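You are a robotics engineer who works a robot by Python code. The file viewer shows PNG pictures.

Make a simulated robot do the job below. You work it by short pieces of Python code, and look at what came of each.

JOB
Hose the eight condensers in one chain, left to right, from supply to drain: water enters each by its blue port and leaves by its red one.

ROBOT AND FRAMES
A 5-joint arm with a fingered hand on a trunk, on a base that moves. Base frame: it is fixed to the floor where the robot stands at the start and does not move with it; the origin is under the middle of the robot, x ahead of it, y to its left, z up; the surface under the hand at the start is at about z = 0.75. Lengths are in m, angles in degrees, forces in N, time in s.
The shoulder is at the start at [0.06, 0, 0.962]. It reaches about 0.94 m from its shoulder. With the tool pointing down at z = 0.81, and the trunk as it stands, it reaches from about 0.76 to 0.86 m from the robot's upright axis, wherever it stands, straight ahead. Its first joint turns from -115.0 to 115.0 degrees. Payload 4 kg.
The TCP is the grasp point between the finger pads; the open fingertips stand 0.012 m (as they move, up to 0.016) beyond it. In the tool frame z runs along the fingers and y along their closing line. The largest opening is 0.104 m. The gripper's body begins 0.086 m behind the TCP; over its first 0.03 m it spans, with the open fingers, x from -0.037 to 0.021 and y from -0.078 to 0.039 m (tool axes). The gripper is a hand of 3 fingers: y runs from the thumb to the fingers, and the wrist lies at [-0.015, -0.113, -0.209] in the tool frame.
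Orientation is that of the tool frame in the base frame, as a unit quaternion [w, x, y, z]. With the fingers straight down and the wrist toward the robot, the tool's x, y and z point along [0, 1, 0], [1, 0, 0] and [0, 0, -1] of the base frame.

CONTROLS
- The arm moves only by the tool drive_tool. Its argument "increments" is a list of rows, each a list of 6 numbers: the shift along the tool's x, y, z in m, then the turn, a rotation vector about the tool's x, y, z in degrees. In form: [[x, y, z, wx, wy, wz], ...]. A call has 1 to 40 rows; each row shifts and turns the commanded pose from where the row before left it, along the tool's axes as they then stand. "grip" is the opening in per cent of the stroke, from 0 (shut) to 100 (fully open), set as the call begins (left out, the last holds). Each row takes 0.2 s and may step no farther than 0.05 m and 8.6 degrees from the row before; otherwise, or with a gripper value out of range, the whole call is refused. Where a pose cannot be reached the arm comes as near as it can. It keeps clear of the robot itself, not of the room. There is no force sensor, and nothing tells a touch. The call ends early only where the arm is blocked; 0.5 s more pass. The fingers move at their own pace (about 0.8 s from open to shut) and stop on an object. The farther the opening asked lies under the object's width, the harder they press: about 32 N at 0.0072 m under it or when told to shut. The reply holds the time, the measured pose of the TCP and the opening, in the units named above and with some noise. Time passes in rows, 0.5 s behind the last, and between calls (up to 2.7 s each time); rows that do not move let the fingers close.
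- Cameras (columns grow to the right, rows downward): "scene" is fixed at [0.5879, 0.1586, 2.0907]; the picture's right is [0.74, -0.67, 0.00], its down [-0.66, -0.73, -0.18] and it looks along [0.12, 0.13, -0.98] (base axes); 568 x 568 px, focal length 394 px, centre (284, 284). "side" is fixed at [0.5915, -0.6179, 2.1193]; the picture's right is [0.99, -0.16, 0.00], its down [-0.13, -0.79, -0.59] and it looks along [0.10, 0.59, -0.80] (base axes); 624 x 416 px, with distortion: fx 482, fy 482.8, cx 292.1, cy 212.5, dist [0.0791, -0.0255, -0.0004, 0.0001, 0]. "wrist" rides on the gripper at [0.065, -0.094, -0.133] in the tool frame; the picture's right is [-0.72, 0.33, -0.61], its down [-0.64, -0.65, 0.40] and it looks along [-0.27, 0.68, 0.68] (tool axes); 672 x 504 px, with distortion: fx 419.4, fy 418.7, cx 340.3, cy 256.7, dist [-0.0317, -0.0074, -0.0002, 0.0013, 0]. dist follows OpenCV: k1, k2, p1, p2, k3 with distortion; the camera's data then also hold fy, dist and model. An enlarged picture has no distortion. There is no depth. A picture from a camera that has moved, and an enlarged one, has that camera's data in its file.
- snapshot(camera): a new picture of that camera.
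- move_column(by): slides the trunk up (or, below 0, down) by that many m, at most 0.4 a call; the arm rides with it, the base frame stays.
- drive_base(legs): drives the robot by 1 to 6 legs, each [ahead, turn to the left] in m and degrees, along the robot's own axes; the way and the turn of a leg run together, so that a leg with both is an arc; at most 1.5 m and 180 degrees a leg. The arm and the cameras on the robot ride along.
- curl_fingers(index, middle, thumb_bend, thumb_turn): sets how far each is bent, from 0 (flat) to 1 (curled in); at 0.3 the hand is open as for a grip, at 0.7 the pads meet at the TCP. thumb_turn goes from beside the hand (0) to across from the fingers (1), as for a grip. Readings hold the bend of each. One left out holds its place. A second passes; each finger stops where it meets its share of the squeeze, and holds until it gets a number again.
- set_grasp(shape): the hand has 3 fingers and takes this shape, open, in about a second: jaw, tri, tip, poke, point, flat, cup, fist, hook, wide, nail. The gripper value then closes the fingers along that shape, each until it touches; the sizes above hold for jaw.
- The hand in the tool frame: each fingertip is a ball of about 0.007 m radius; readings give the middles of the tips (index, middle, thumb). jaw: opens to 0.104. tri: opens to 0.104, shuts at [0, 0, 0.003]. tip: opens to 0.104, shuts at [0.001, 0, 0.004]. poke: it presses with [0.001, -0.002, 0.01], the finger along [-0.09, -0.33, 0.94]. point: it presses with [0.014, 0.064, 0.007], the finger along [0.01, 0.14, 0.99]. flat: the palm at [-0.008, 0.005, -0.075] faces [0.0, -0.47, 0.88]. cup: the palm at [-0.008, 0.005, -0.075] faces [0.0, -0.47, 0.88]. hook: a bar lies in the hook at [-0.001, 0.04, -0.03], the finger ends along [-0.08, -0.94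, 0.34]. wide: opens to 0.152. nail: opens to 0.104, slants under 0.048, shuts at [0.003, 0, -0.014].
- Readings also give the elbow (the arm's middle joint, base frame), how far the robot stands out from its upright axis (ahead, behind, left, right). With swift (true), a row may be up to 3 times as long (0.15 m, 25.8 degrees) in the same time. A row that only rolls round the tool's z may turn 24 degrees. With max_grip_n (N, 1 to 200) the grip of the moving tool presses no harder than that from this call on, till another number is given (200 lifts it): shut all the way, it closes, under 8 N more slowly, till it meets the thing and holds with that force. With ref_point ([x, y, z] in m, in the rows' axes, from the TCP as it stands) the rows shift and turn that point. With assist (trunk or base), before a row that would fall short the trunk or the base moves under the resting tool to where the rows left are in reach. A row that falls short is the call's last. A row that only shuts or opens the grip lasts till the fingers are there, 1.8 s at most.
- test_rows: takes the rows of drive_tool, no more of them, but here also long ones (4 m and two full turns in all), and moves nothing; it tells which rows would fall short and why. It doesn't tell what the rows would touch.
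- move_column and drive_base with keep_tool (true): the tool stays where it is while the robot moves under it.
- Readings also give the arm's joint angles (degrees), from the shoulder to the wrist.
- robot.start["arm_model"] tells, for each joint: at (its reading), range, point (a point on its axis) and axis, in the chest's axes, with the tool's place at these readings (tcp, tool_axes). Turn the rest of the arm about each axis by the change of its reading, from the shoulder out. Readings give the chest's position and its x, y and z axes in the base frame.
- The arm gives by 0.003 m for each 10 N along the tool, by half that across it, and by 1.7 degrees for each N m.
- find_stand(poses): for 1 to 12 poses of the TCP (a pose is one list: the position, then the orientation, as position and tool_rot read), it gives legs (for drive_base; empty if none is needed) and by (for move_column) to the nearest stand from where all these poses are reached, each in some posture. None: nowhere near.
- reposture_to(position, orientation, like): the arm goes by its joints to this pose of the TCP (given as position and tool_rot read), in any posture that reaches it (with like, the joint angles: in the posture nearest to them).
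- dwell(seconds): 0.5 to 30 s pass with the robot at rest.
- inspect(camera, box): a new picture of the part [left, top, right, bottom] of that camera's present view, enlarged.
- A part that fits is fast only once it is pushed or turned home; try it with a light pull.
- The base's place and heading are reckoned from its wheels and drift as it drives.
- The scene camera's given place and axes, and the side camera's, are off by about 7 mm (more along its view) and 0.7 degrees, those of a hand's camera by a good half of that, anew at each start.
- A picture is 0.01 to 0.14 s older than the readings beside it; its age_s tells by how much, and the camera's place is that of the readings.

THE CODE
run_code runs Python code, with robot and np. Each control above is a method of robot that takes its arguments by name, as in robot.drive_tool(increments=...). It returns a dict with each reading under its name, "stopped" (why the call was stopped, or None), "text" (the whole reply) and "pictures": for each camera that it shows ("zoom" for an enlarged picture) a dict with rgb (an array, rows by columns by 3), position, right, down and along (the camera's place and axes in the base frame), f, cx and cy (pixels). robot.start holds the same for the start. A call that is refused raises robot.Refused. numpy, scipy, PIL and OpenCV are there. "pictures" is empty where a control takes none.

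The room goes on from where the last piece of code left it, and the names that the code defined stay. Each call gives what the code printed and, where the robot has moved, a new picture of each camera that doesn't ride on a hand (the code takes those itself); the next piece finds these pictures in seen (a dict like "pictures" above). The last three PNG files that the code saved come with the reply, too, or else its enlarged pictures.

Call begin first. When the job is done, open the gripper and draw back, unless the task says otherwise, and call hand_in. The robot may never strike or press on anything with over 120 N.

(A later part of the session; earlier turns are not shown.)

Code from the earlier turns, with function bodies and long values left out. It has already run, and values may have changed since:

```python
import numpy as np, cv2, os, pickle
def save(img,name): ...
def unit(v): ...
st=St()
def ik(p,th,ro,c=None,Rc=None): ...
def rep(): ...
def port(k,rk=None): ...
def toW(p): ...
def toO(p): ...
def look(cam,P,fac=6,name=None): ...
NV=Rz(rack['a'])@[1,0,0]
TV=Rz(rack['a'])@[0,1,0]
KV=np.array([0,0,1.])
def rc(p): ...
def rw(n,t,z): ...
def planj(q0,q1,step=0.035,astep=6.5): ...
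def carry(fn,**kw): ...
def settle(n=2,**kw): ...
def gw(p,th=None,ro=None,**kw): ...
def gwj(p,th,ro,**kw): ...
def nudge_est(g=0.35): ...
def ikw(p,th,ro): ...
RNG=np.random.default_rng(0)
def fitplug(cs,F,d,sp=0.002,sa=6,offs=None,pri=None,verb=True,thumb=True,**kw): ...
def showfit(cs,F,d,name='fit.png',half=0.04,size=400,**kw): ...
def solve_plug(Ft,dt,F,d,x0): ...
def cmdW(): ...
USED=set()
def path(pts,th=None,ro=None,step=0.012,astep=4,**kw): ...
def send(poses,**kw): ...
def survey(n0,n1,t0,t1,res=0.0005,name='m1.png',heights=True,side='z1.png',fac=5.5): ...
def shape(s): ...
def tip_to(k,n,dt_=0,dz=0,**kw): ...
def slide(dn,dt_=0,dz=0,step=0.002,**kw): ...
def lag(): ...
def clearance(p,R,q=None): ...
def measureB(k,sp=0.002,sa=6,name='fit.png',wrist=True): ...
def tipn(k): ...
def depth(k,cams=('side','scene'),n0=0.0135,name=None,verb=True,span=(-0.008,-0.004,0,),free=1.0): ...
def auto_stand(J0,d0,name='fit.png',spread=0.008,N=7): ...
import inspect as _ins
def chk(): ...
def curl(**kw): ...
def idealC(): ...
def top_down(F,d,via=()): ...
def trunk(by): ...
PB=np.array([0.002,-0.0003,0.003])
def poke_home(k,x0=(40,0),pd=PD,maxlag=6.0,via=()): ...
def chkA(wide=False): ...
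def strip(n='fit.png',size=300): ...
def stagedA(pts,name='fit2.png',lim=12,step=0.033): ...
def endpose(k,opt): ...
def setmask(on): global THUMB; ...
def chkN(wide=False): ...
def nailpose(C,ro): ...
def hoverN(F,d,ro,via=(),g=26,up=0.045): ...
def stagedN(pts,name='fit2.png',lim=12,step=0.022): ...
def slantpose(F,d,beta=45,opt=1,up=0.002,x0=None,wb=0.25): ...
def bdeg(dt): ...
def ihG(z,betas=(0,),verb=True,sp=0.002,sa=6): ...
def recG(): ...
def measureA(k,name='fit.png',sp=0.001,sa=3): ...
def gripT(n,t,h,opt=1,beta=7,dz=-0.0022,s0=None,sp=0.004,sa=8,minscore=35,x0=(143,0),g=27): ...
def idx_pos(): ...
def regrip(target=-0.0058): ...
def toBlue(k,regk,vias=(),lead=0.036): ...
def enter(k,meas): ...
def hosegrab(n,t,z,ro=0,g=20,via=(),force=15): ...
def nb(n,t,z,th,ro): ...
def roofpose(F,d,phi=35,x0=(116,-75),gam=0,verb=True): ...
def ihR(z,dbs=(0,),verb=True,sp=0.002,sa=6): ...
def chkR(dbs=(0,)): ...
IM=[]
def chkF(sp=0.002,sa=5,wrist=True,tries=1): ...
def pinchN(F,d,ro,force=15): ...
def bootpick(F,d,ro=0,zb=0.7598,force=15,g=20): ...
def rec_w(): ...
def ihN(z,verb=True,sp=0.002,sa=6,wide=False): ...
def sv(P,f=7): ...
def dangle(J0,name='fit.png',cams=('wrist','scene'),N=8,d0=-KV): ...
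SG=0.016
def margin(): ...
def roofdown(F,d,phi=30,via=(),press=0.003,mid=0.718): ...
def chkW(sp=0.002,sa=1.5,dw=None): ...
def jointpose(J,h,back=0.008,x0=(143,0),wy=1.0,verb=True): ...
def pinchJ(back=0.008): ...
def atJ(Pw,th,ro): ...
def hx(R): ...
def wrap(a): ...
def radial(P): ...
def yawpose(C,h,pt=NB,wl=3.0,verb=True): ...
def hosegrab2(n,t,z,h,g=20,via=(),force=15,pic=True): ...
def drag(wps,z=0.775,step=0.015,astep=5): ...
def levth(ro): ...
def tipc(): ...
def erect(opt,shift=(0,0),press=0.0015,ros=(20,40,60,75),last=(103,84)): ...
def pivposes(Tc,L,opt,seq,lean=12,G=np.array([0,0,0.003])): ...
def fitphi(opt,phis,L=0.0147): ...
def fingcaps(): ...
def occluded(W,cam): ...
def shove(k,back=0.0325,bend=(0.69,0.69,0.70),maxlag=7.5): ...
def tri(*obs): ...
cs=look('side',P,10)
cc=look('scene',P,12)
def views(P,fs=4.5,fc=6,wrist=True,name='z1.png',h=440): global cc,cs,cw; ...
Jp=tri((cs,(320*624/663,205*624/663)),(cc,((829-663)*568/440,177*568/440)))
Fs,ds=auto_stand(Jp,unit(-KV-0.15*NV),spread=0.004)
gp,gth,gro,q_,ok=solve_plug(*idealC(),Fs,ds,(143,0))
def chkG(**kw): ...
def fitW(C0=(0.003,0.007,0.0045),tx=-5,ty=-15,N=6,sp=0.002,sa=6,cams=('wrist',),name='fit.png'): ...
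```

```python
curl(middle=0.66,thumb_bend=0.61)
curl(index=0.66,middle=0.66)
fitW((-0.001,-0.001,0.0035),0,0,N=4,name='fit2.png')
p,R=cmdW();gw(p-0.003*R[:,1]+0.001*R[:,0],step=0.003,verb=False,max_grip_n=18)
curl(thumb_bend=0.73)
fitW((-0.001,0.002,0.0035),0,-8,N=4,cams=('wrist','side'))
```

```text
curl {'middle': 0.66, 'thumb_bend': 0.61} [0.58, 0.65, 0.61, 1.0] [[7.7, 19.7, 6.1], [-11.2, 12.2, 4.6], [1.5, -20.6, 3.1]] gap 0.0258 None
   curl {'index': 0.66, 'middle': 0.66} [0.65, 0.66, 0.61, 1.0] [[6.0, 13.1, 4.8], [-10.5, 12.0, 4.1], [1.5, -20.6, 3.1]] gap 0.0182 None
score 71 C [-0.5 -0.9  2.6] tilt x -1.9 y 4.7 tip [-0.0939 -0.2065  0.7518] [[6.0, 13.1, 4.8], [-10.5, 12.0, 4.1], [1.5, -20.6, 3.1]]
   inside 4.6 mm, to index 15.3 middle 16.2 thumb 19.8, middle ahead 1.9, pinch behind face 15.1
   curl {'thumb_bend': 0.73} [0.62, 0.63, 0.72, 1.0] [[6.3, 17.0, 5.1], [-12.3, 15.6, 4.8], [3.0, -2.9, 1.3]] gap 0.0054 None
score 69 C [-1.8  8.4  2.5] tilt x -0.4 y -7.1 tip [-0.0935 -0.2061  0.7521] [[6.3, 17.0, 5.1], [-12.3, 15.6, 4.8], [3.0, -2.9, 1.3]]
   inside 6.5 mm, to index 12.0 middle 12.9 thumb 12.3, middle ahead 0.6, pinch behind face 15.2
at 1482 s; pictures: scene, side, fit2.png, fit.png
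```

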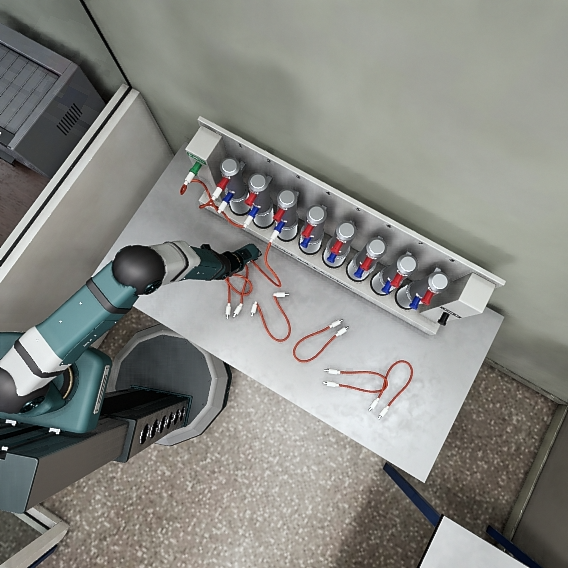

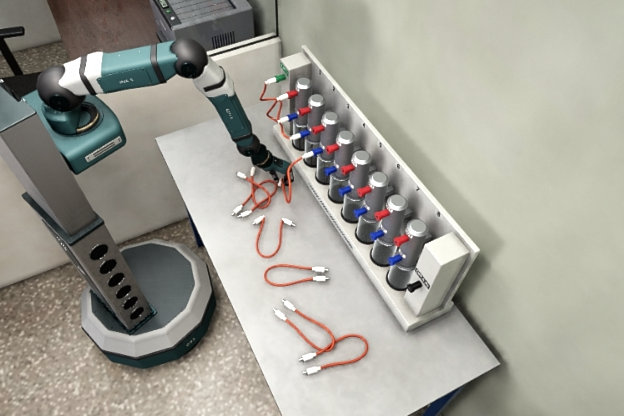

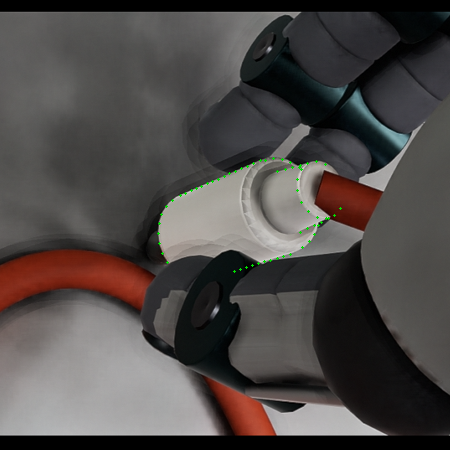

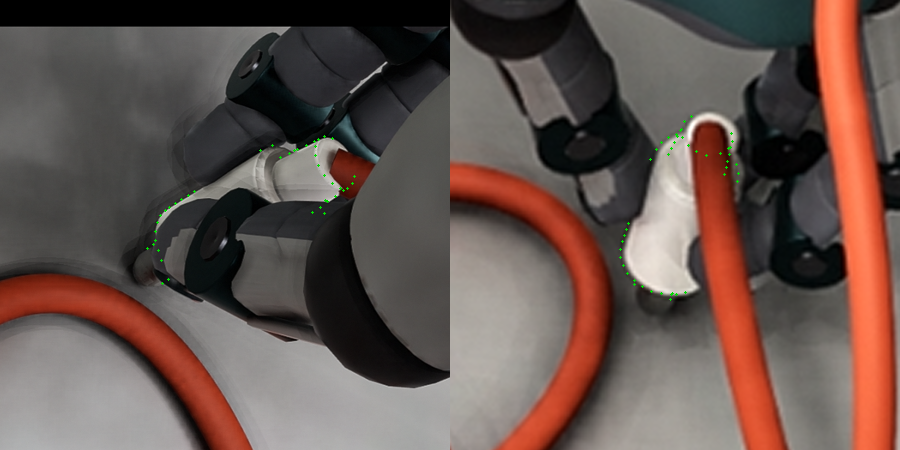

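```python
k='r2';setmask(False)
path([toW(st.cp)+[0,0,0.03],(rw(-0.11,-0.20,0.87),135,5)],step=0.015)
chkG()
trunk(-0.22);trunk(-0.21)
p_,th_,ro_,q_,ok=solve_plug(st.Ft,st.dt,port(k)-(0.014+0.025)*NV,NV,(45,19));print(round(th_),round(ro_),q_.round(),ok,clearance(p_,ikw(p_,th_,ro_)[0],q_))
pe,te,re,qe,ok=solve_plug(st.Ft,st.dt,port(k)+0.008*NV,NV,(45,19));print(round(te),round(re),qe.round(),ok,clearance(pe,ikw(pe,te,re)[0],qe))
path([(rw(-0.125,-0.19,0.96),100,10),(rw(-0.11,-0.185,1.03),70,ro_),(p_-0.015*NV,th_,ro_),p_],step=0.02,astep=6);settle(1);nudge_est(0.4)
measureB(k,sp=0.002,sa=4,name='fit.png');save(look('side',port(k)-0.08*NV-0.05*KV,3.5)['rgb'],'z1.png')
```

```text
t 1484.0 score 38/70 C [-3.4  6.2  1.9] tilt x 1.2 y -8.4 [[5.0, 14.0, 4.3], [-11.9, 16.6, 4.5], [-1.9, -4.7, 0.9]] 0.0064
   inside 5.1 mm, to index 11.6 middle 13.7 thumb 11.0, middle ahead -0.1, pinch behind face 15.0
trunk None 1.2564
t 1486.8 p [0.7031 0.4979 0.8697] err mm [-0.5  2.4 -0.2] fk [-0.2  0.8  0.3] ang [ 0.3 -0.  -0.2] q [ 38.4  57.8 113.1 -35.6   4.9] gap 0.0064
trunk None 1.2509
t 1489.4 p [0.7027 0.4972 0.8714] err mm [-0.5  0.1  1.5] fk [ 1.  -1.5  1.4] ang [0. 0. 0.] q [ 38.4  56.7 113.7 -35.1   4.9] gap 0.0064
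47 20 [  36.   83.    0.   94.    0. -130.   20.] False (0.0578, 'hand[-6, -32, -14]', 'b2')
46 19 [  34.   85.    0.   85.    0. -123.   19.] False (0.0313, 'hand[-8, -30, -14]', 'r2')
Traceback (most recent call last):
  File "code223", line 7, in <module>
    path([(rw(-0.125,-0.19,0.96),100,10),(rw(-0.11,-0.185,1.03),70,ro_),(p_-0.015*NV,th_,ro_),p_],step=0.02,astep=6);settle(1);nudge_est(0.4)
    ~~~~^^^^^^^^^^^^^^^^^^^^^^^^^^^^^^^^^^^^^^^^^^^^^^^^^^^^^^^^^^^^^^^^^^^^^^^^^^^^^^^^^^^^^^^^^^^^^^^^^^^^^^^^^^^^
  File "code34", line 13, in path
    out+=plan(p0,t0,r0,toO(p),t1,r1,step,astep);p0,t0,r0=toO(p),t1,r1
         ~~~~^^^^^^^^^^^^^^^^^^^^^^^^^^^^^^^^^^
  File "code6", line 29, in plan
    if not ok: raise ValueError(f'unreachable {pi} {q}')
               ^^^^^^^^^^^^^^^^^^^^^^^^^^^^^^^^^^^^^^^^^
ValueError: unreachable [0.697  0.5083 1.0182] [  37.8592   68.5032    0.      122.3223    0.     -115.8256   18.6143]
at 1489 s; pictures: scene, side, fit.png
```

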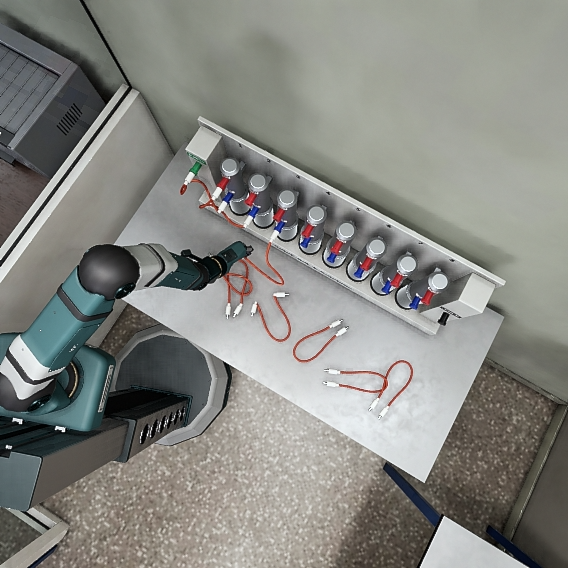

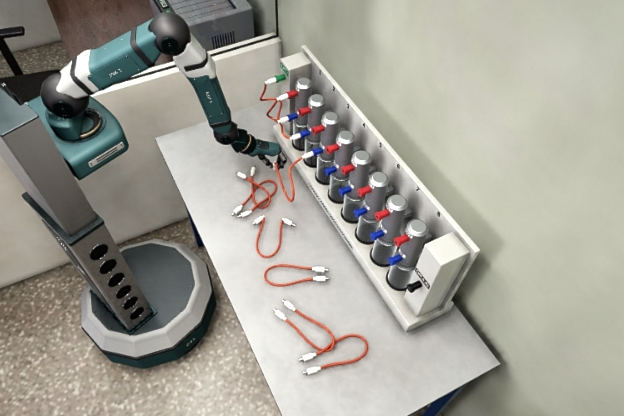

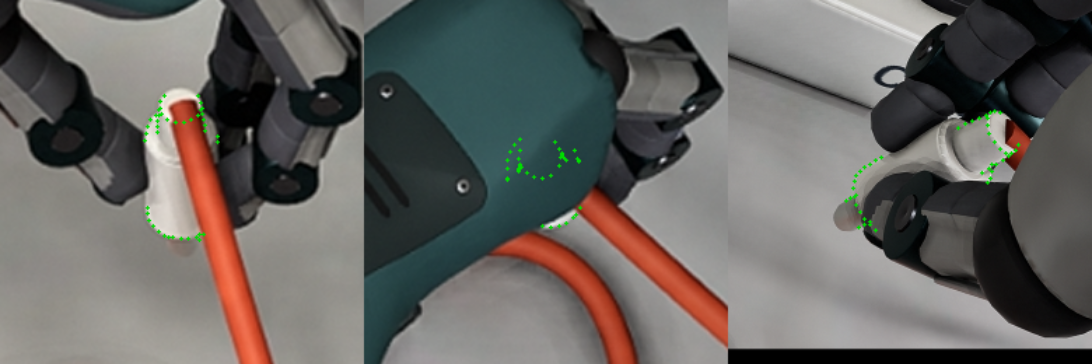

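```python
print(st.r['text']);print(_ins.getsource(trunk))
fitW((-0.003,0.006,0.002),1,-8,N=3,cams=('wrist','side'))
```

```text
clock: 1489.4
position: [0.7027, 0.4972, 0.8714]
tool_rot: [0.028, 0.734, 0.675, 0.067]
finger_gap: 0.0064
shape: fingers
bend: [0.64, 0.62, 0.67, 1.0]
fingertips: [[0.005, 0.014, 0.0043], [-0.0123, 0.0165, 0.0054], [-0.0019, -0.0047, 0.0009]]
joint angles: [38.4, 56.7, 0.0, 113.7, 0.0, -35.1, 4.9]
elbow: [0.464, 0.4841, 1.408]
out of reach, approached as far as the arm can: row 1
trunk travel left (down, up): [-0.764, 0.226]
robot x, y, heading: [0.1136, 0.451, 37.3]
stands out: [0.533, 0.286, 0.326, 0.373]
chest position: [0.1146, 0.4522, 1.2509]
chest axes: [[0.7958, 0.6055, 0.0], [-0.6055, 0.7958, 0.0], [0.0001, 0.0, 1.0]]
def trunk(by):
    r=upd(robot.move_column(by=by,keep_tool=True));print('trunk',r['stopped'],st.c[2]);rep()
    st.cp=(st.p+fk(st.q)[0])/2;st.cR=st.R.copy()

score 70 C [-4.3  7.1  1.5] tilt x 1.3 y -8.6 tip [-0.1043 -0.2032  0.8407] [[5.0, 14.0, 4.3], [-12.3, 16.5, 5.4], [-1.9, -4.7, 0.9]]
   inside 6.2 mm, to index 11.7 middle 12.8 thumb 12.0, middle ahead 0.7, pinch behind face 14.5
at 1489 s; pictures: fit.png
```

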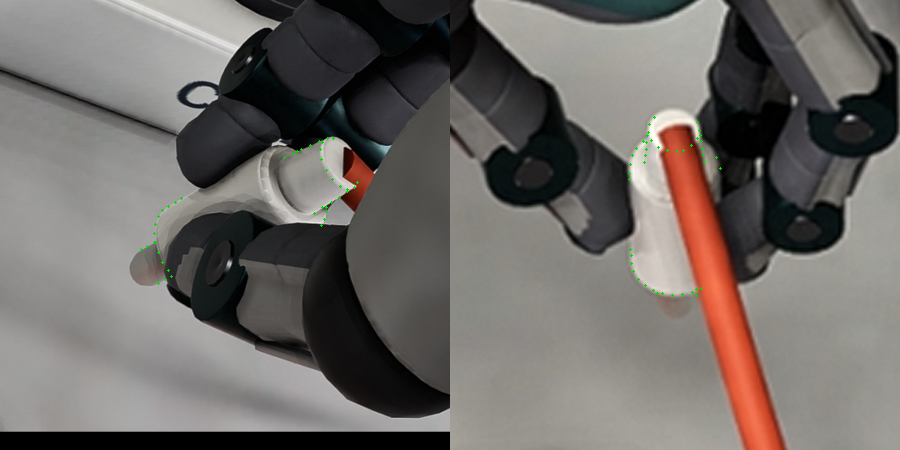

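```python
def trunk_to(zs,lo=0.87,hi=1.02):
    while abs(st.c[2]-zs)>0.01:
        by=float(np.clip(zs-st.c[2],lo-hi,hi-lo));p=toW(st.cp);p[2]=lo-by if by<0 else lo
        gw(p,step=0.03,verb=False);z0=st.c[2];carry(robot.move_column,by=by)
        if abs(st.c[2]-z0-by)>0.02: print('trunk short',st.r['text']);break
    print('trunk',st.c[2])
path([(rw(-0.125,-0.19,0.90),125,8)],step=0.015)
trunk_to(0.85);rep()
p_,th_,ro_,q_,ok=solve_plug(st.Ft,st.dt,port(k)-(0.014+0.025)*NV,NV,(45,19));print(round(th_),round(ro_),q_.round(),ok,clearance(p_,ikw(p_,th_,ro_)[0],q_))
path([(rw(-0.125,-0.19,0.96),100,10),(rw(-0.11,-0.185,1.03),70,ro_),(p_-0.015*NV,th_,ro_),p_],step=0.02,astep=6);settle(1);nudge_est(0.4)
measureB(k,sp=0.002,sa=4,name='fit.png');save(look('side',port(k)-0.08*NV-0.05*KV,3.5)['rgb'],'z1.png');print(margin())
```

```text
trunk 0.8496
t 1501.2 p [0.6831 0.4981 0.8703] err mm [-2.9 -3.8  0.7] fk [-1.8 -3.9  0.8] ang [ 0.  -0.3 -0. ] q [ 38.5  -1.6 123.8   2.8   7.6] gap 0.0063
47 20 [ 36.  19.   0. 122.   0. -95.  20.] True (0.057, 'hand[-6, -32, -14]', 'b2')
t 1505.0 score 67/86 tip (n,t,z) [-26.9  -1.2   1.1] rear (t,z) [-1.7  0.4] dir [0.6 0.8] | hand C [-4.5  8.2  1.5] beta 81.8 psi -8.0 gap 0.0059
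inside 6.2 mm, to index 11.3 middle 11.7 thumb 13.0, middle ahead 0.7, pinch behind face 13.5
at 1505 s; pictures: scene, side, fit.png, z1.png
```

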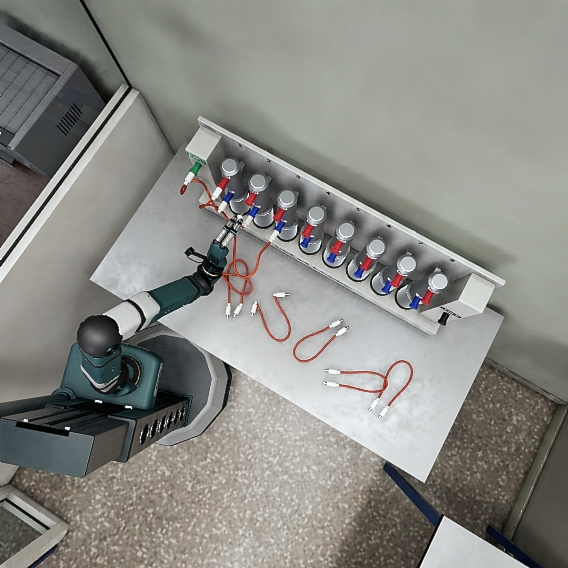

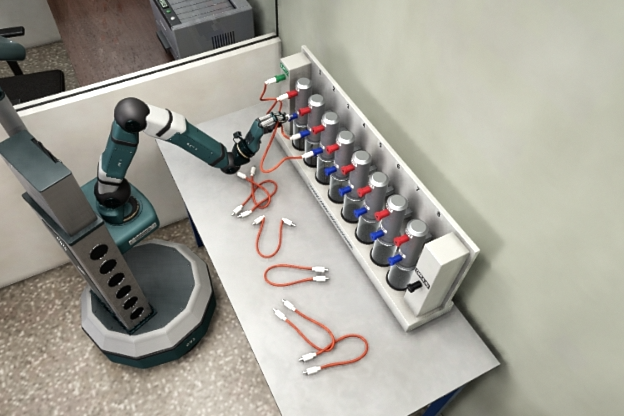

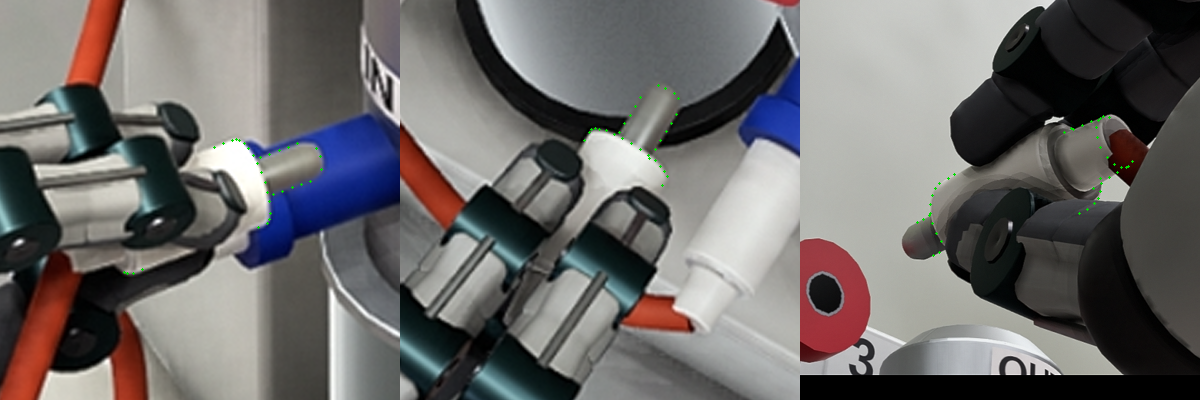

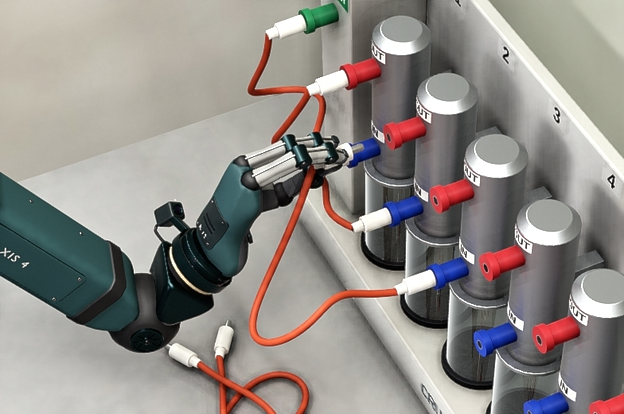

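```python
def push1(k,maxlag=6.5):
    meas=lambda: measureB(k,sp=0.0012,sa=2.5,name=None)
    tip_to(k,-0.004,step=0.008);meas()
    if st.sw<35: raise ValueError('poor measure')
    n0,lat=tipn(k);e=st.F+0.014*st.d-port(k)
    if lat>0.0015 or np.degrees(np.arccos(st.d@NV))>2.5:
        tip_to(k,-0.003,step=0.004);meas();n0,lat=tipn(k);e=st.F+0.014*st.d-port(k)
    slide(-0.001-n0 if n0<-0.002 else 0,-(e@TV)*0.9,-e[2]*0.9);n0=max(n0,-0.001)
    slide(0.0055-n0,step=0.003);meas();n,lat=tipn(k);print('   lag',*lag())
    if n<0.0022 or lat>0.002: print('not entering');return 0
    stall=0
    for i in range(5):
        dn=0.006 if i==0 else 0.003
        slide(dn,step=0.003);n1=depth(k,n0=min(n+dn*0.6,0.0138),span=(0,-0.003),verb=False);l=lag()[0];print('   %.1f'%(n1*1e3),l,end='')
        stall+=n1-n<0.0008;n=n1
        if (n>0.0136 and l[0]<-4) or l[0]<-maxlag or (stall and n>0.008): break
    print();depth(k,n0=n,span=(0,),name='fit.png');slide(min(0,l[0]*1e-3*0.8),step=0.004);return n
n=push1('r2')
```

```text
t 1506.0 score 72/91 tip (n,t,z) [-4.5 -0.4 -0.7] rear (t,z) [-2.1  0.6] dir [ 1.8 -1.5] | hand C [-5.9  8.6  1.2] beta 79.6 psi -9.8 gap 0.0059
t 1507.6 score 51/74 tip (n,t,z) [ 3.7  0.1 -0.2] rear (t,z) [-2.3  3.1] dir [ 2.7 -3.7] | hand C [-6.   9.9 -0.4] beta 77.4 psi -12.1 gap 0.0058
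   lag [-2.2 -1.7  0.3] [-0.1 -0.2 -0.1]
   7.7 [-5.2 -2.8  0. ]   8.8 [-7.2 -2.3  0.5]
  depth r2 score 27 tip (n,t,z) [ 8.9 -0.1  0.1] rear (t,z) [0.1 0.4] dir [-0.2 -0.3] lag [-7.2 -2.3  0.5] [-0.2 -0.3 -0.1]
at 1509 s; pictures: scene, side, fit.png
```

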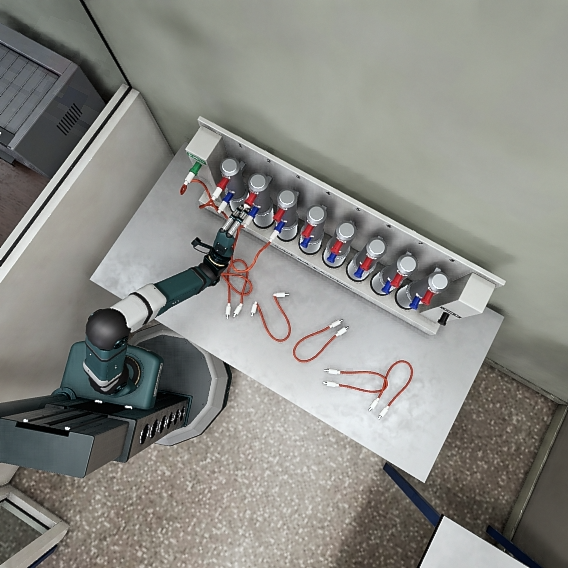

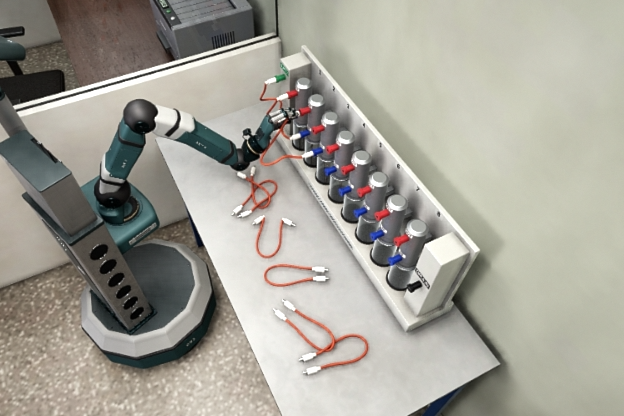

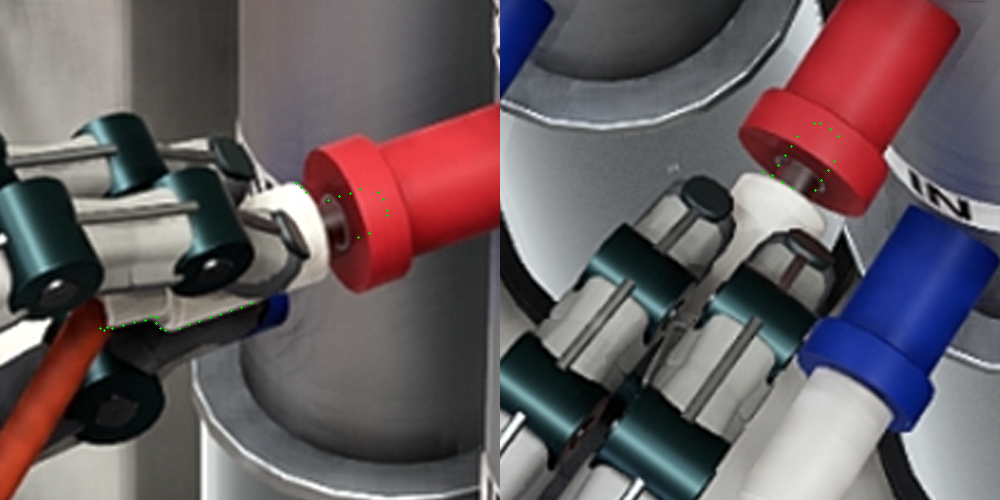

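```python
def shove(k,n0=0.010,back=0.0325,bend=(0.69,0.69,0.70),maxlag=8.5):
    m0=st.margin;st.margin=-0.02;USED.add(k)
    try:
        curl(index=0.59,middle=0.59,thumb_bend=0.59)
        dt=unit(np.array([0,-0.08,1.]));Fg=np.array([-0.001,0.001,0.004])+back*dt
        p_,th_,ro_,q_,ok=solve_plug(Fg,dt,port(k)+(n0-0.014)*NV,NV,(st.cth,st.cro))
        gw(p_,th_,ro_,step=0.006,verb=False,max_grip_n=25);settle(1);nudge_est(0.5)
        n=depth(k,n0=n0,span=(0,-0.003,0.003));F=port(k)+(n-0.014)*NV
        if st.sw<35 or n<0.005: depth(k,n0=n,span=(0,),name='fit.png');raise ValueError('check the plug')
        p_=solve_plug(Fg,dt,F,NV,(st.cth,st.cro))[0];gw(p_,step=0.003,verb=False)
        curl(index=bend[0],middle=bend[1],thumb_bend=bend[2])
        for i in range(8):
            slide(0.003 if n<0.012 else 0.002,step=0.003);n=depth(k,span=(0,),n0=min(n+0.001,0.0138),verb=False);l=lag()[0];print('   %.1f'%(n*1e3),l,end='')
            if (n>0.0137 and l[0]<-6) or l[0]<-maxlag: break
        print();slide(l[0]*1e-3*0.8,step=0.004);curl(index=0.56,middle=0.56,thumb_bend=0.56)
        return depth(k,span=(0,),n0=n,name='fit.png')
    finally: st.margin=m0
shove('r2',n0=0.009)
```

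```text
curl {'index': 0.59, 'middle': 0.59, 'thumb_bend': 0.59} [0.59, 0.59, 0.6, 1.0] [[4.7, 22.4, 3.8], [-11.5, 20.9, 3.7], [-7.1, -21.7, 4.0]] gap 0.0303 None
  depth r2 score 94 tip (n,t,z) [8.  0.1 0.4] rear (t,z) [-2.3 -1.3] dir [2.7 1.9] lag [-1.  -1.3 -0. ] [ 0.  -0.3 -0.2]
   curl {'index': 0.69, 'middle': 0.69, 'thumb_bend': 0.7} [0.68, 0.68, 0.69, 1.0] [[5.8, 8.8, 3.7], [-10.6, 9.6, 5.4], [-1.4, -7.6, 1.3]] gap 0.0037 None
   8.1 [-3.  -0.7  1.6]   8.2 [-3.9  0.9 -0.1]   9.6 [-4.8  0.6  1.3]   10.0 [-7.2 -0.4  0.8]   10.0 [-9.4  0.3  1.2]
   curl {'index': 0.56, 'middle': 0.56, 'thumb_bend': 0.56} [0.55, 0.56, 0.56, 1.0] [[5.6, 25.2, 5.1], [-9.7, 24.8, 4.4], [-0.3, -27.0, 3.6]] gap 0.0373 None
  depth r2 score 89 tip (n,t,z) [10.1  0.2  0.2] rear (t,z) [-0.8 -0. ] dir [1.2 0.3] lag [ 0.5 -0.3  0.2] [ 0.  -0.3 -0.2]
at 1521 s; pictures: scene, side, fit.png
```

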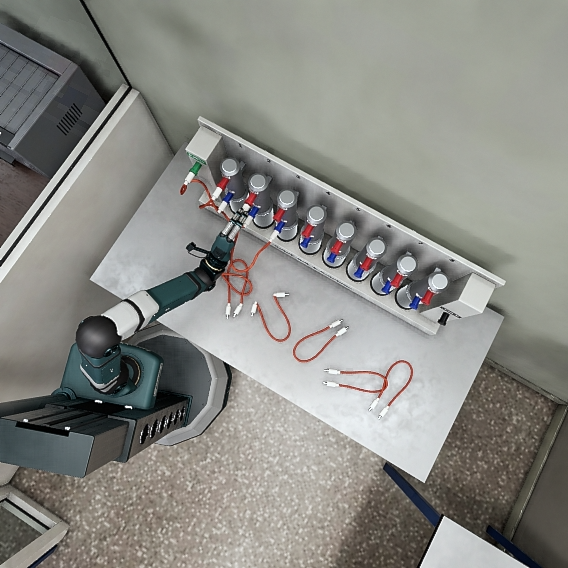

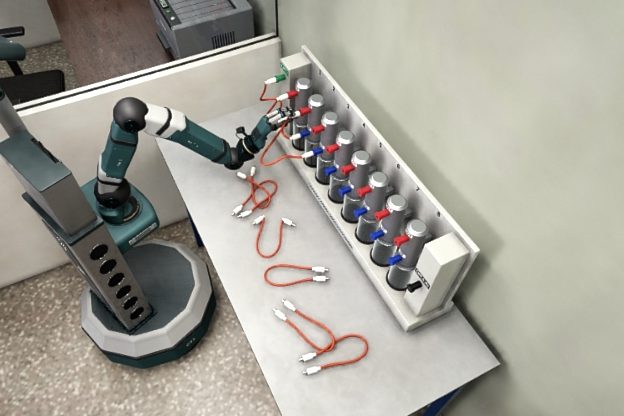

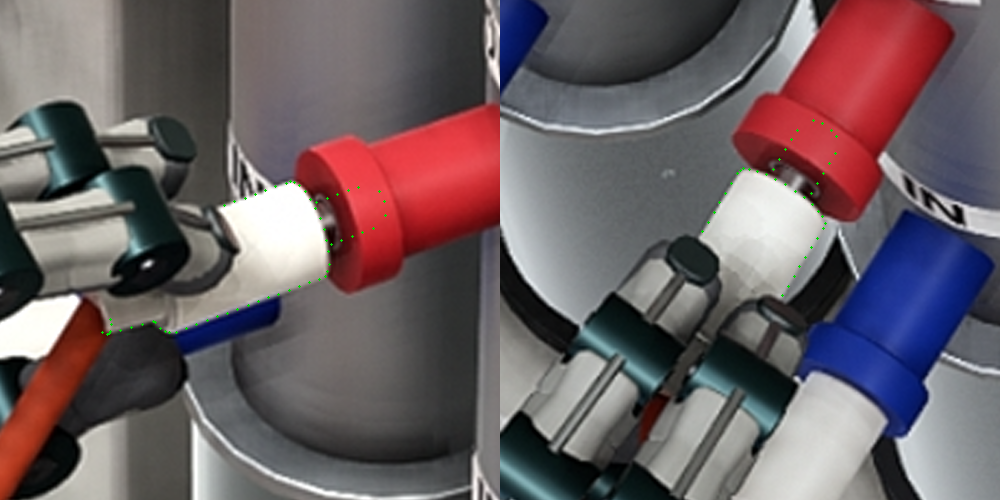

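```python
p0=toW(st.cp);m0=st.margin;st.margin=-0.02
try: path([p0-0.015*NV+0.004*TV,p0-0.04*NV+0.015*TV,p0-0.075*NV+0.02*TV],step=0.012)
finally: st.margin=m0
shape('poke');st.occ=False
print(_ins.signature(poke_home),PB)
poke_home('r2',x0=(40,0))
```

```text
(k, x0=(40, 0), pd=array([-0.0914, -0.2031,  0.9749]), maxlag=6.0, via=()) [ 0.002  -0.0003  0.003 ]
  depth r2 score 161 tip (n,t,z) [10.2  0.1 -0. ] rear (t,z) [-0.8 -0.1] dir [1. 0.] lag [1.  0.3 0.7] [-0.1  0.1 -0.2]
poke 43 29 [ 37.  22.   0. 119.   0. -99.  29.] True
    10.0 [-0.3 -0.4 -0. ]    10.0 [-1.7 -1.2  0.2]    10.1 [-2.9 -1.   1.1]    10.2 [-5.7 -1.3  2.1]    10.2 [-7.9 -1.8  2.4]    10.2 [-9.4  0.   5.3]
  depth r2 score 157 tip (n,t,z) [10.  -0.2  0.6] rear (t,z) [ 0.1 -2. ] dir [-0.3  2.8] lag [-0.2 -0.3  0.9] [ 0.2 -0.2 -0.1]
at 1535 s; pictures: scene, side, fit.png
```

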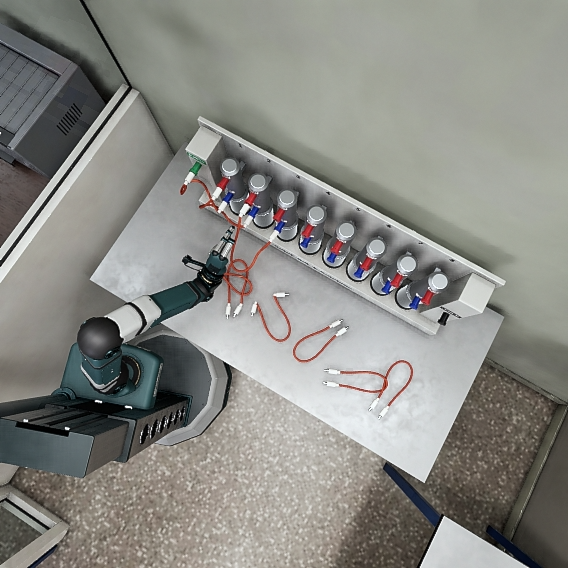

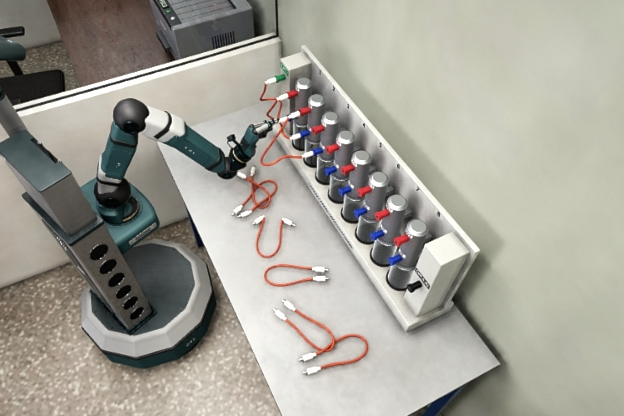

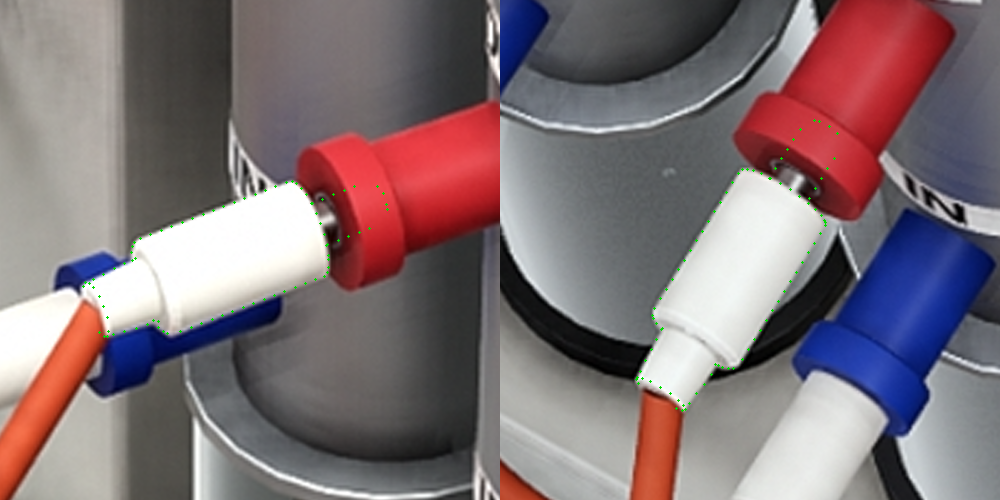

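```python
def shove2(k,n,x0,back=0.0335,bend=(0.705,0.705,0.715),maxlag=13.5,force=45,approach=False):
    m0=st.margin;st.margin=-0.02;USED.add(k);st.occ=True
    try:
        dt=unit(np.array([0,-0.08,1.]));Fg=np.array([-0.0015,0.001,0.004])+back*dt;F=port(k)+(n-0.014)*NV
        p_,th_,ro_,q_,ok=solve_plug(Fg,dt,F,NV,x0)
        if approach:
            gw(p_-0.055*NV,th_,ro_,step=0.012,verb=False);shape('jaw');settle(3,grip=36);gw(p_-0.01*NV,step=0.01,verb=False)
        gw(p_,th_,ro_,step=0.006,verb=False,max_grip_n=force);settle(1);nudge_est(0.5);gw(p_,step=0.003,verb=False);l0=lag()[0]
        curl(index=bend[0],middle=bend[1],thumb_bend=bend[2]);print('   lag',l0,lag()[0])
        for i in range(10):
            slide(0.003 if i<2 else 0.002,step=0.003);n=depth(k,span=(0,0.003) if n<0.012 else (0,),n0=min(n,0.0138),verb=False);l=lag()[0];print('   %.1f'%(n*1e3),l,end='')
            if (n>0.0137 and l[0]<-6) or l[0]<-maxlag: break
        print((st.tips*1e3).round(1).tolist());depth(k,span=(0,),n0=n,name='fit2.png',verb=False);slide(l[0]*1e-3*0.8,step=0.004);curl(index=0.56,middle=0.56,thumb_bend=0.56)
        return depth(k,span=(0,),n0=n,name='fit.png')
    finally: st.margin=m0
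shove2('r2',0.0101,(47,20),approach=True)
```

```text
curl {'index': 0.705, 'middle': 0.705, 'thumb_bend': 0.715} [0.69, 0.67, 0.71, 1.0] [[6.5, 6.8, 3.9], [-10.8, 9.9, 4.2], [2.3, -5.9, 1.3]] gap 0.0 None
   lag [-0.2  0.3  0.5] [ 0.2 -0.4  0.3]
   9.8 [-1.4 -0.6  1.4]   9.8 [-4.6  1.2  1.3]   10.1 [-6.6  1.7  2.5]   10.2 [-8.1  1.6  2. ]   12.5 [-8.3  1.7  1.6]   13.8 [-8.4  1.3  2.3][[5.3, 7.1, 4.0], [-10.8, 10.7, 3.7], [0.6, -6.4, 4.1]]
   curl {'index': 0.56, 'middle': 0.56, 'thumb_bend': 0.56} [0.56, 0.56, 0.57, 1.0] [[5.9, 25.2, 4.0], [-10.9, 24.9, 3.4], [-7.1, -25.2, 2.8]] gap 0.0373 None
  depth r2 score 95 tip (n,t,z) [14.   0.2  0.1] rear (t,z) [-1.6 -0.3] dir [2.  0.4] lag [-0.9 -0.9  1.1] [-0.  -0.2 -0.3]
at 1549 s; pictures: scene, side, fit2.png, fit.png
```

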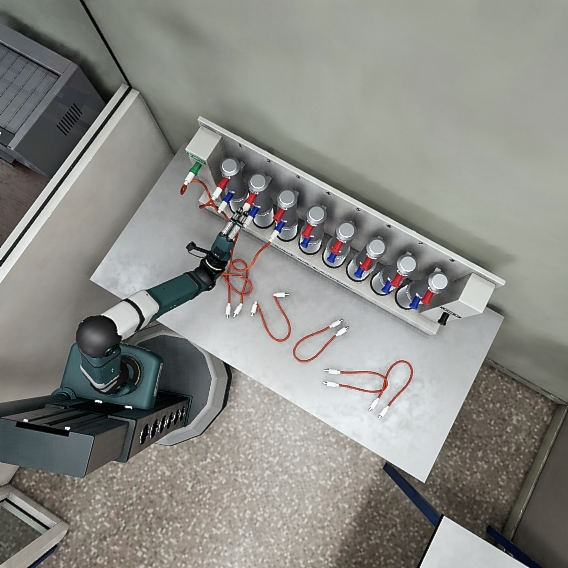

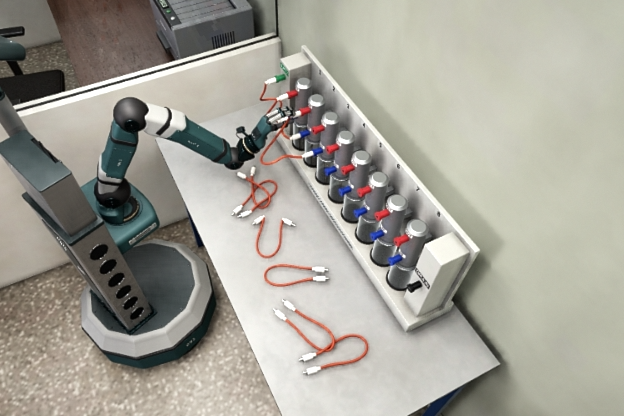

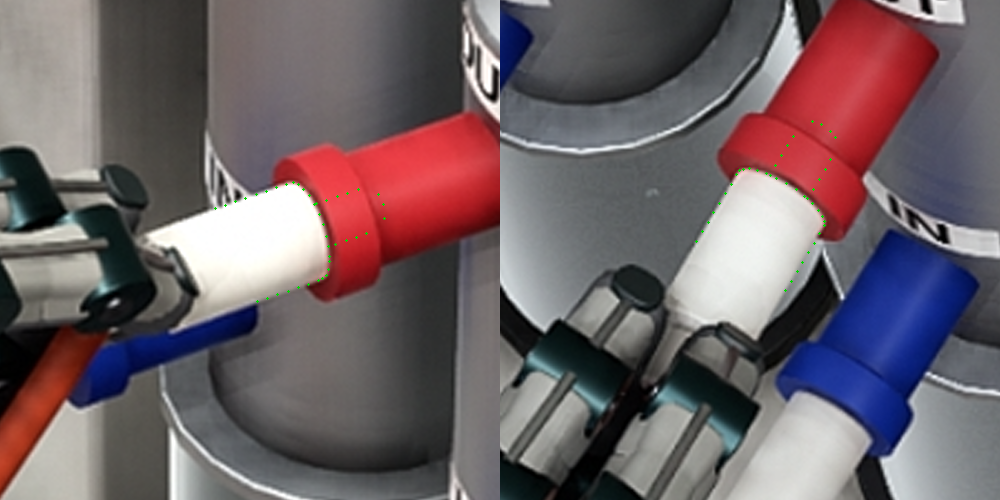

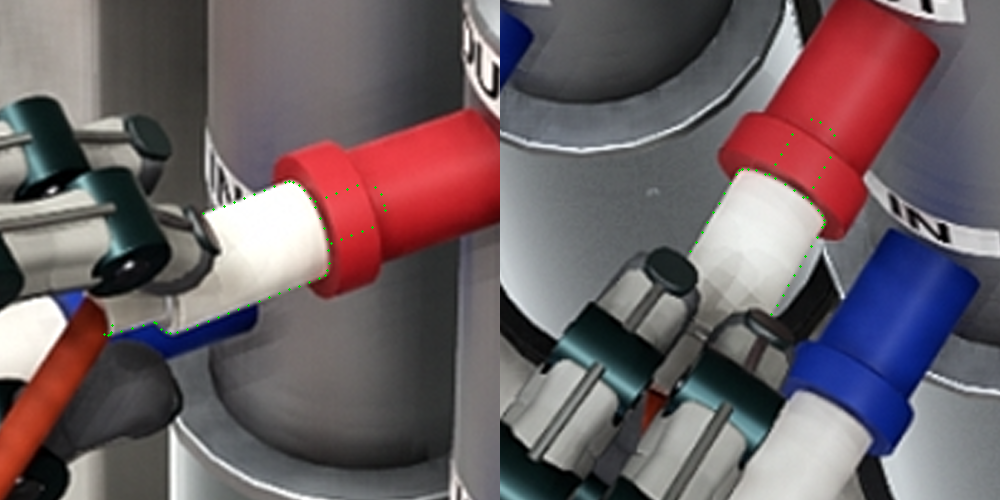

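```python
def outRed():
    p0=toW(st.cp);m0=st.margin;st.margin=-0.02
    try: path([p0-0.015*NV+0.004*TV,p0-0.04*NV+0.015*TV,p0-0.085*NV+0.03*TV+0.01*KV],step=0.012)
    finally: st.margin=m0
outRed();st.occ=False
path([(rw(-0.17,-0.10,1.05),85,10),(rw(-0.2,-0.02,0.97),135,0)],step=0.025,astep=7)
trunk_to(1.2,lo=0.87,hi=1.06)
gw(rw(-0.22,0.06,0.95),143,0,verb=False)
depth('r2',span=(0,));depth('b3',span=(0,))
survey(-0.40,0.02,-0.68,-0.04,res=0.0006,name='m1.png',side=None)
save(look('side',rw(-0.12,-0.30,0.85),3)['rgb'],'z1.png')
```

```text
Traceback (most recent call last):
  File "code230", line 6, in <module>
    path([(rw(-0.17,-0.10,1.05),85,10),(rw(-0.2,-0.02,0.97),135,0)],step=0.025,astep=7)
    ~~~~^^^^^^^^^^^^^^^^^^^^^^^^^^^^^^^^^^^^^^^^^^^^^^^^^^^^^^^^^^^^^^^^^^^^^^^^^^^^^^^
  File "code34", line 13, in path
    out+=plan(p0,t0,r0,toO(p),t1,r1,step,astep);p0,t0,r0=toO(p),t1,r1
         ~~~~^^^^^^^^^^^^^^^^^^^^^^^^^^^^^^^^^^
  File "code6", line 29, in plan
    if not ok: raise ValueError(f'unreachable {pi} {q}')
               ^^^^^^^^^^^^^^^^^^^^^^^^^^^^^^^^^^^^^^^^^
ValueError: unreachable [0.6382 0.5619 1.0532] [ 31.281  -17.4156   0.     141.9122   0.     -50.836   14.6625]
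at 1551 s; pictures: scene, side
```

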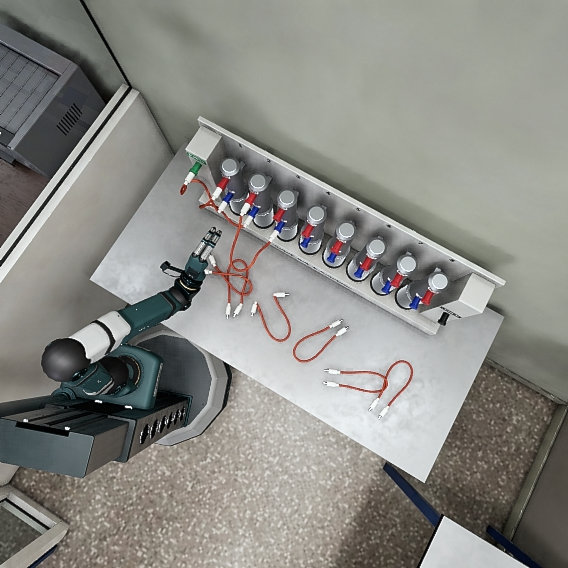

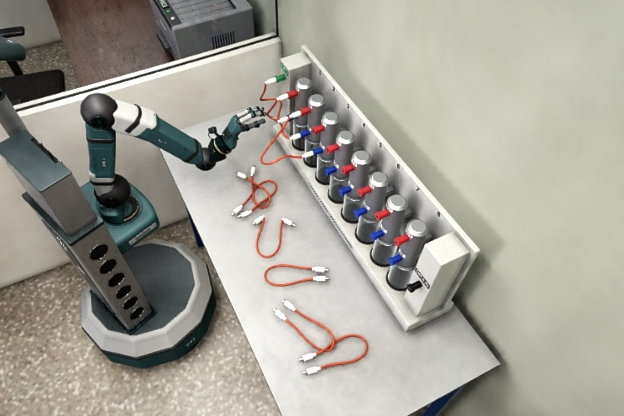

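```python
carry(robot.move_column,by=0.35)
gwj(rw(-0.2,0.0,1.12),100,0,verb=False);gwj(rw(-0.18,0.07,0.94),143,0)
depth('r2',span=(0,));depth('b3',span=(0,))
survey(-0.40,0.02,-0.68,-0.04,res=0.0006,name='m1.png',side=None)
save(look('side',rw(-0.12,-0.30,0.85),3)['rgb'],'z1.png')
```

```text
Traceback (most recent call last):
  File "code231", line 2, in <module>
    gwj(rw(-0.2,0.0,1.12),100,0,verb=False);gwj(rw(-0.18,0.07,0.94),143,0)
    ~~~^^^^^^^^^^^^^^^^^^^^^^^^^^^^^^^^^^^^
  File "code16", line 25, in gwj
    def gwj(p,th,ro,**kw): return gotoj(toO(p),th,ro,**kw)
                                  ~~~~~^^^^^^^^^^^^^^^^^^^
  File "code13", line 10, in gotoj
    if not ok: raise ValueError(f'unreachable {q1}')
               ^^^^^^^^^^^^^^^^^^^^^^^^^^^^^^^^^^^^^
ValueError: unreachable [ 16.0577   7.7967   0.     158.0113   0.     -65.8081   0.    ]
at 1556 s; pictures: scene, side
```

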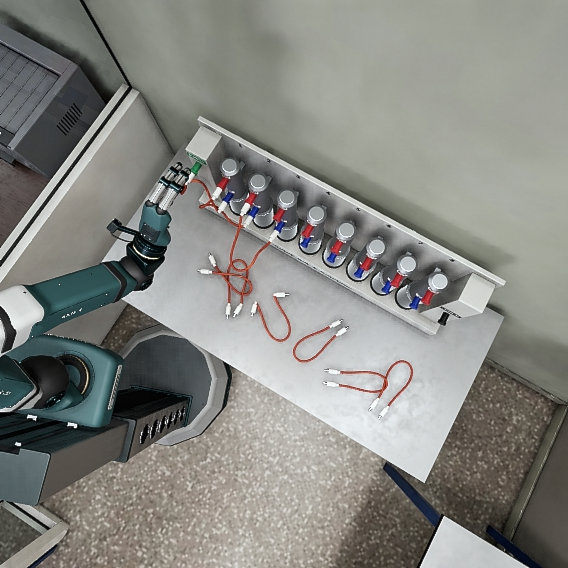

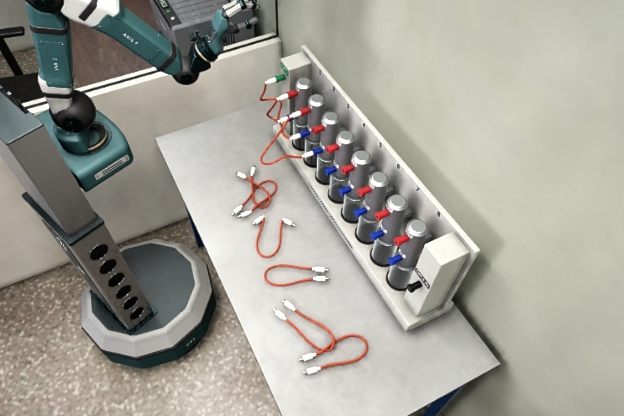

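```python
def jpath(wps,verb=True,**kw):
    q0=ik(st.cp,st.cth,st.cro)[1];out=[]
    for p,th,ro in wps:
        R,q1,ok=ik(toO(p),th,ro)
        if not ok: raise ValueError(f'unreachable {q1}')
        out+=planj(q0,q1,0.035,6.5);q0=q1
    P=np.array([rc(toW(p)) for p,R in out])
    low=P[P[:,2]<1.13]
    if verb: print('max n below 1.13:',low[:,0].max() if len(low) else None,'min z',P[:,2].min())
    ok=send(out,**kw)
    if ok: st.cth,st.cro=th,ro
    return ok
jpath([(rw(-0.19,0.07,1.15),150,0),(rw(-0.19,0.08,0.94),143,0)])
depth('r2',span=(0,));depth('b3',span=(0,))
survey(-0.40,0.02,-0.68,-0.04,res=0.0006,name='m1.png',side=None)
save(look('side',rw(-0.12,-0.30,0.85),3)['rgb'],'z1.png')
```

```text
max n below 1.13: -0.17314010435768845 min z 0.9400006776209273
  depth r2 score 161 tip (n,t,z) [13.9 -0.   0.3] rear (t,z) [-1.8 -0.2] dir [2.  0.5] lag [-2.3 -1.2  1.1] [0.1 0.1 0. ]
  depth b3 score 118 tip (n,t,z) [14.1 -0.7  0.5] rear (t,z) [ 2.4 -0.3] dir [-3.5  0.9] lag [-2.3 -1.2  1.1] [0.1 0.1 0. ]
at 1562 s; pictures: scene, side, m1.png, z1.png
```

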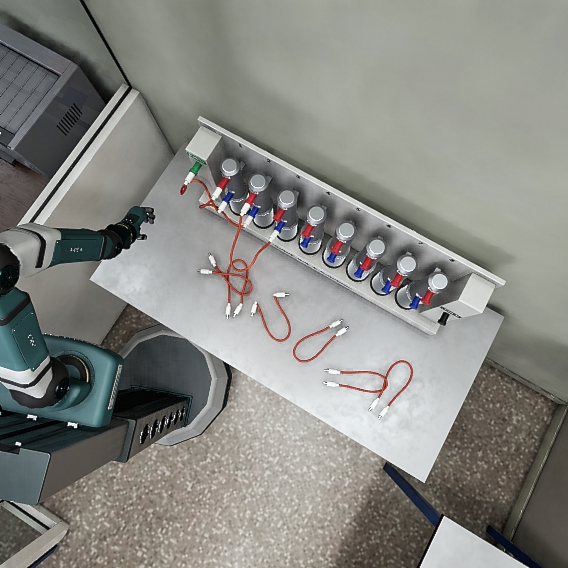

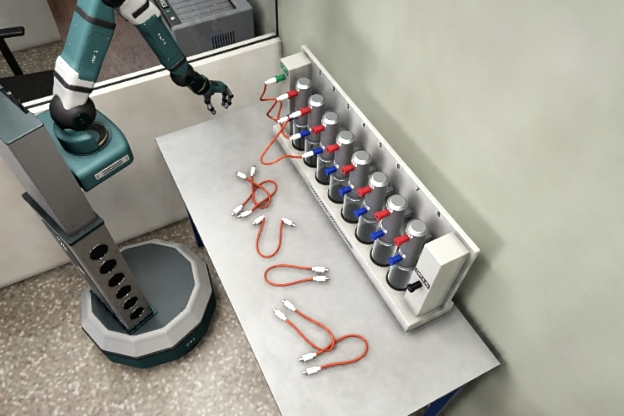

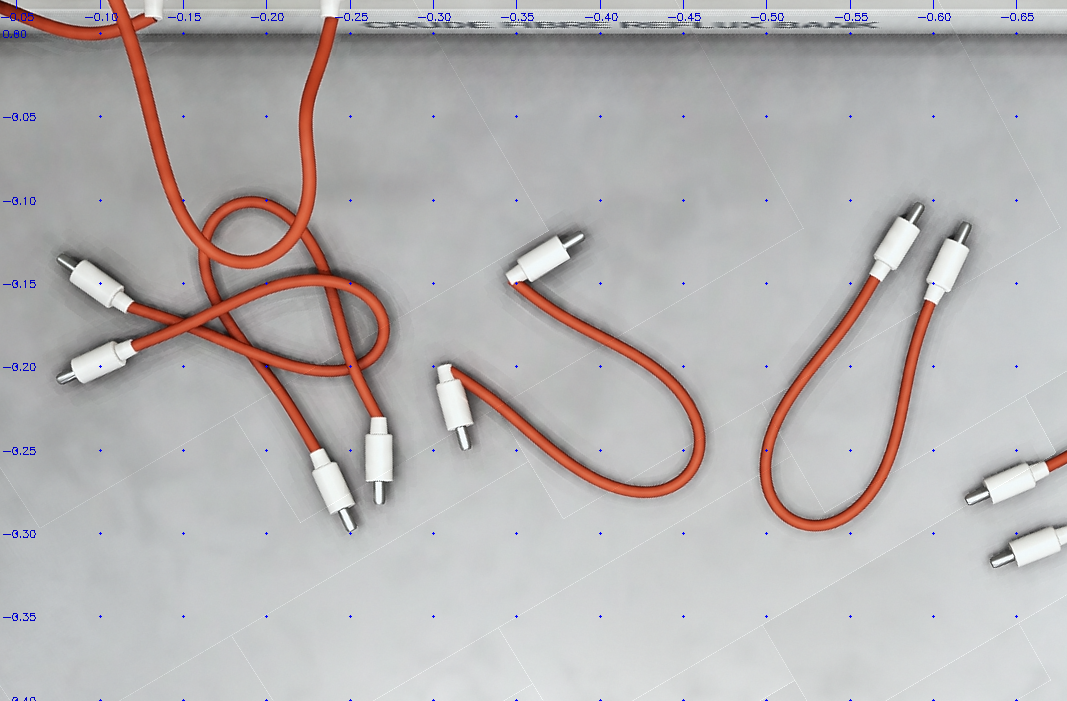

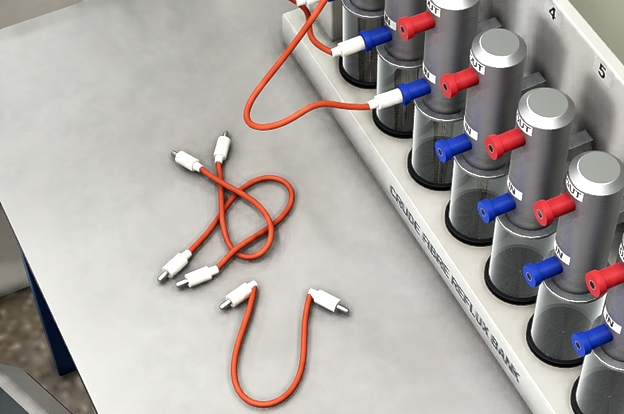

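```python
st.occ=False
gripT2(-0.2025,-0.084,108,opt=1,beta=2,s0=-0.0140,via=[(rw(-0.23,-0.02,0.88),143,0)])
print(st.Ft*1e3,st.dt,idx_pos())
```

```text
wrist score 110 off 0.1 mm depth -3.8 mm, in-view angle 0.0
plug [-0.2017 -0.0893  0.7582] (np.float64(114.0), np.float64(-0.5))
pick th 143 ro 3 psi -36 open 37
lag 3.0 3.2 [-1.5 -2.8  5.3]
  wide score 48 C [ 3.1 -2.   0.9] beta 20.2 psi 0.1
      gap 0.0105 [[5.7, 12.1, 4.3], [-11.4, 11.4, 2.4], [-0.4, -12.3, 2.1]]
[17.3972 -1.9871  6.1157] [0.9386 0.0014 0.3451] -0.011698416041091696
at 1572 s; pictures: scene, side, fit.png
```

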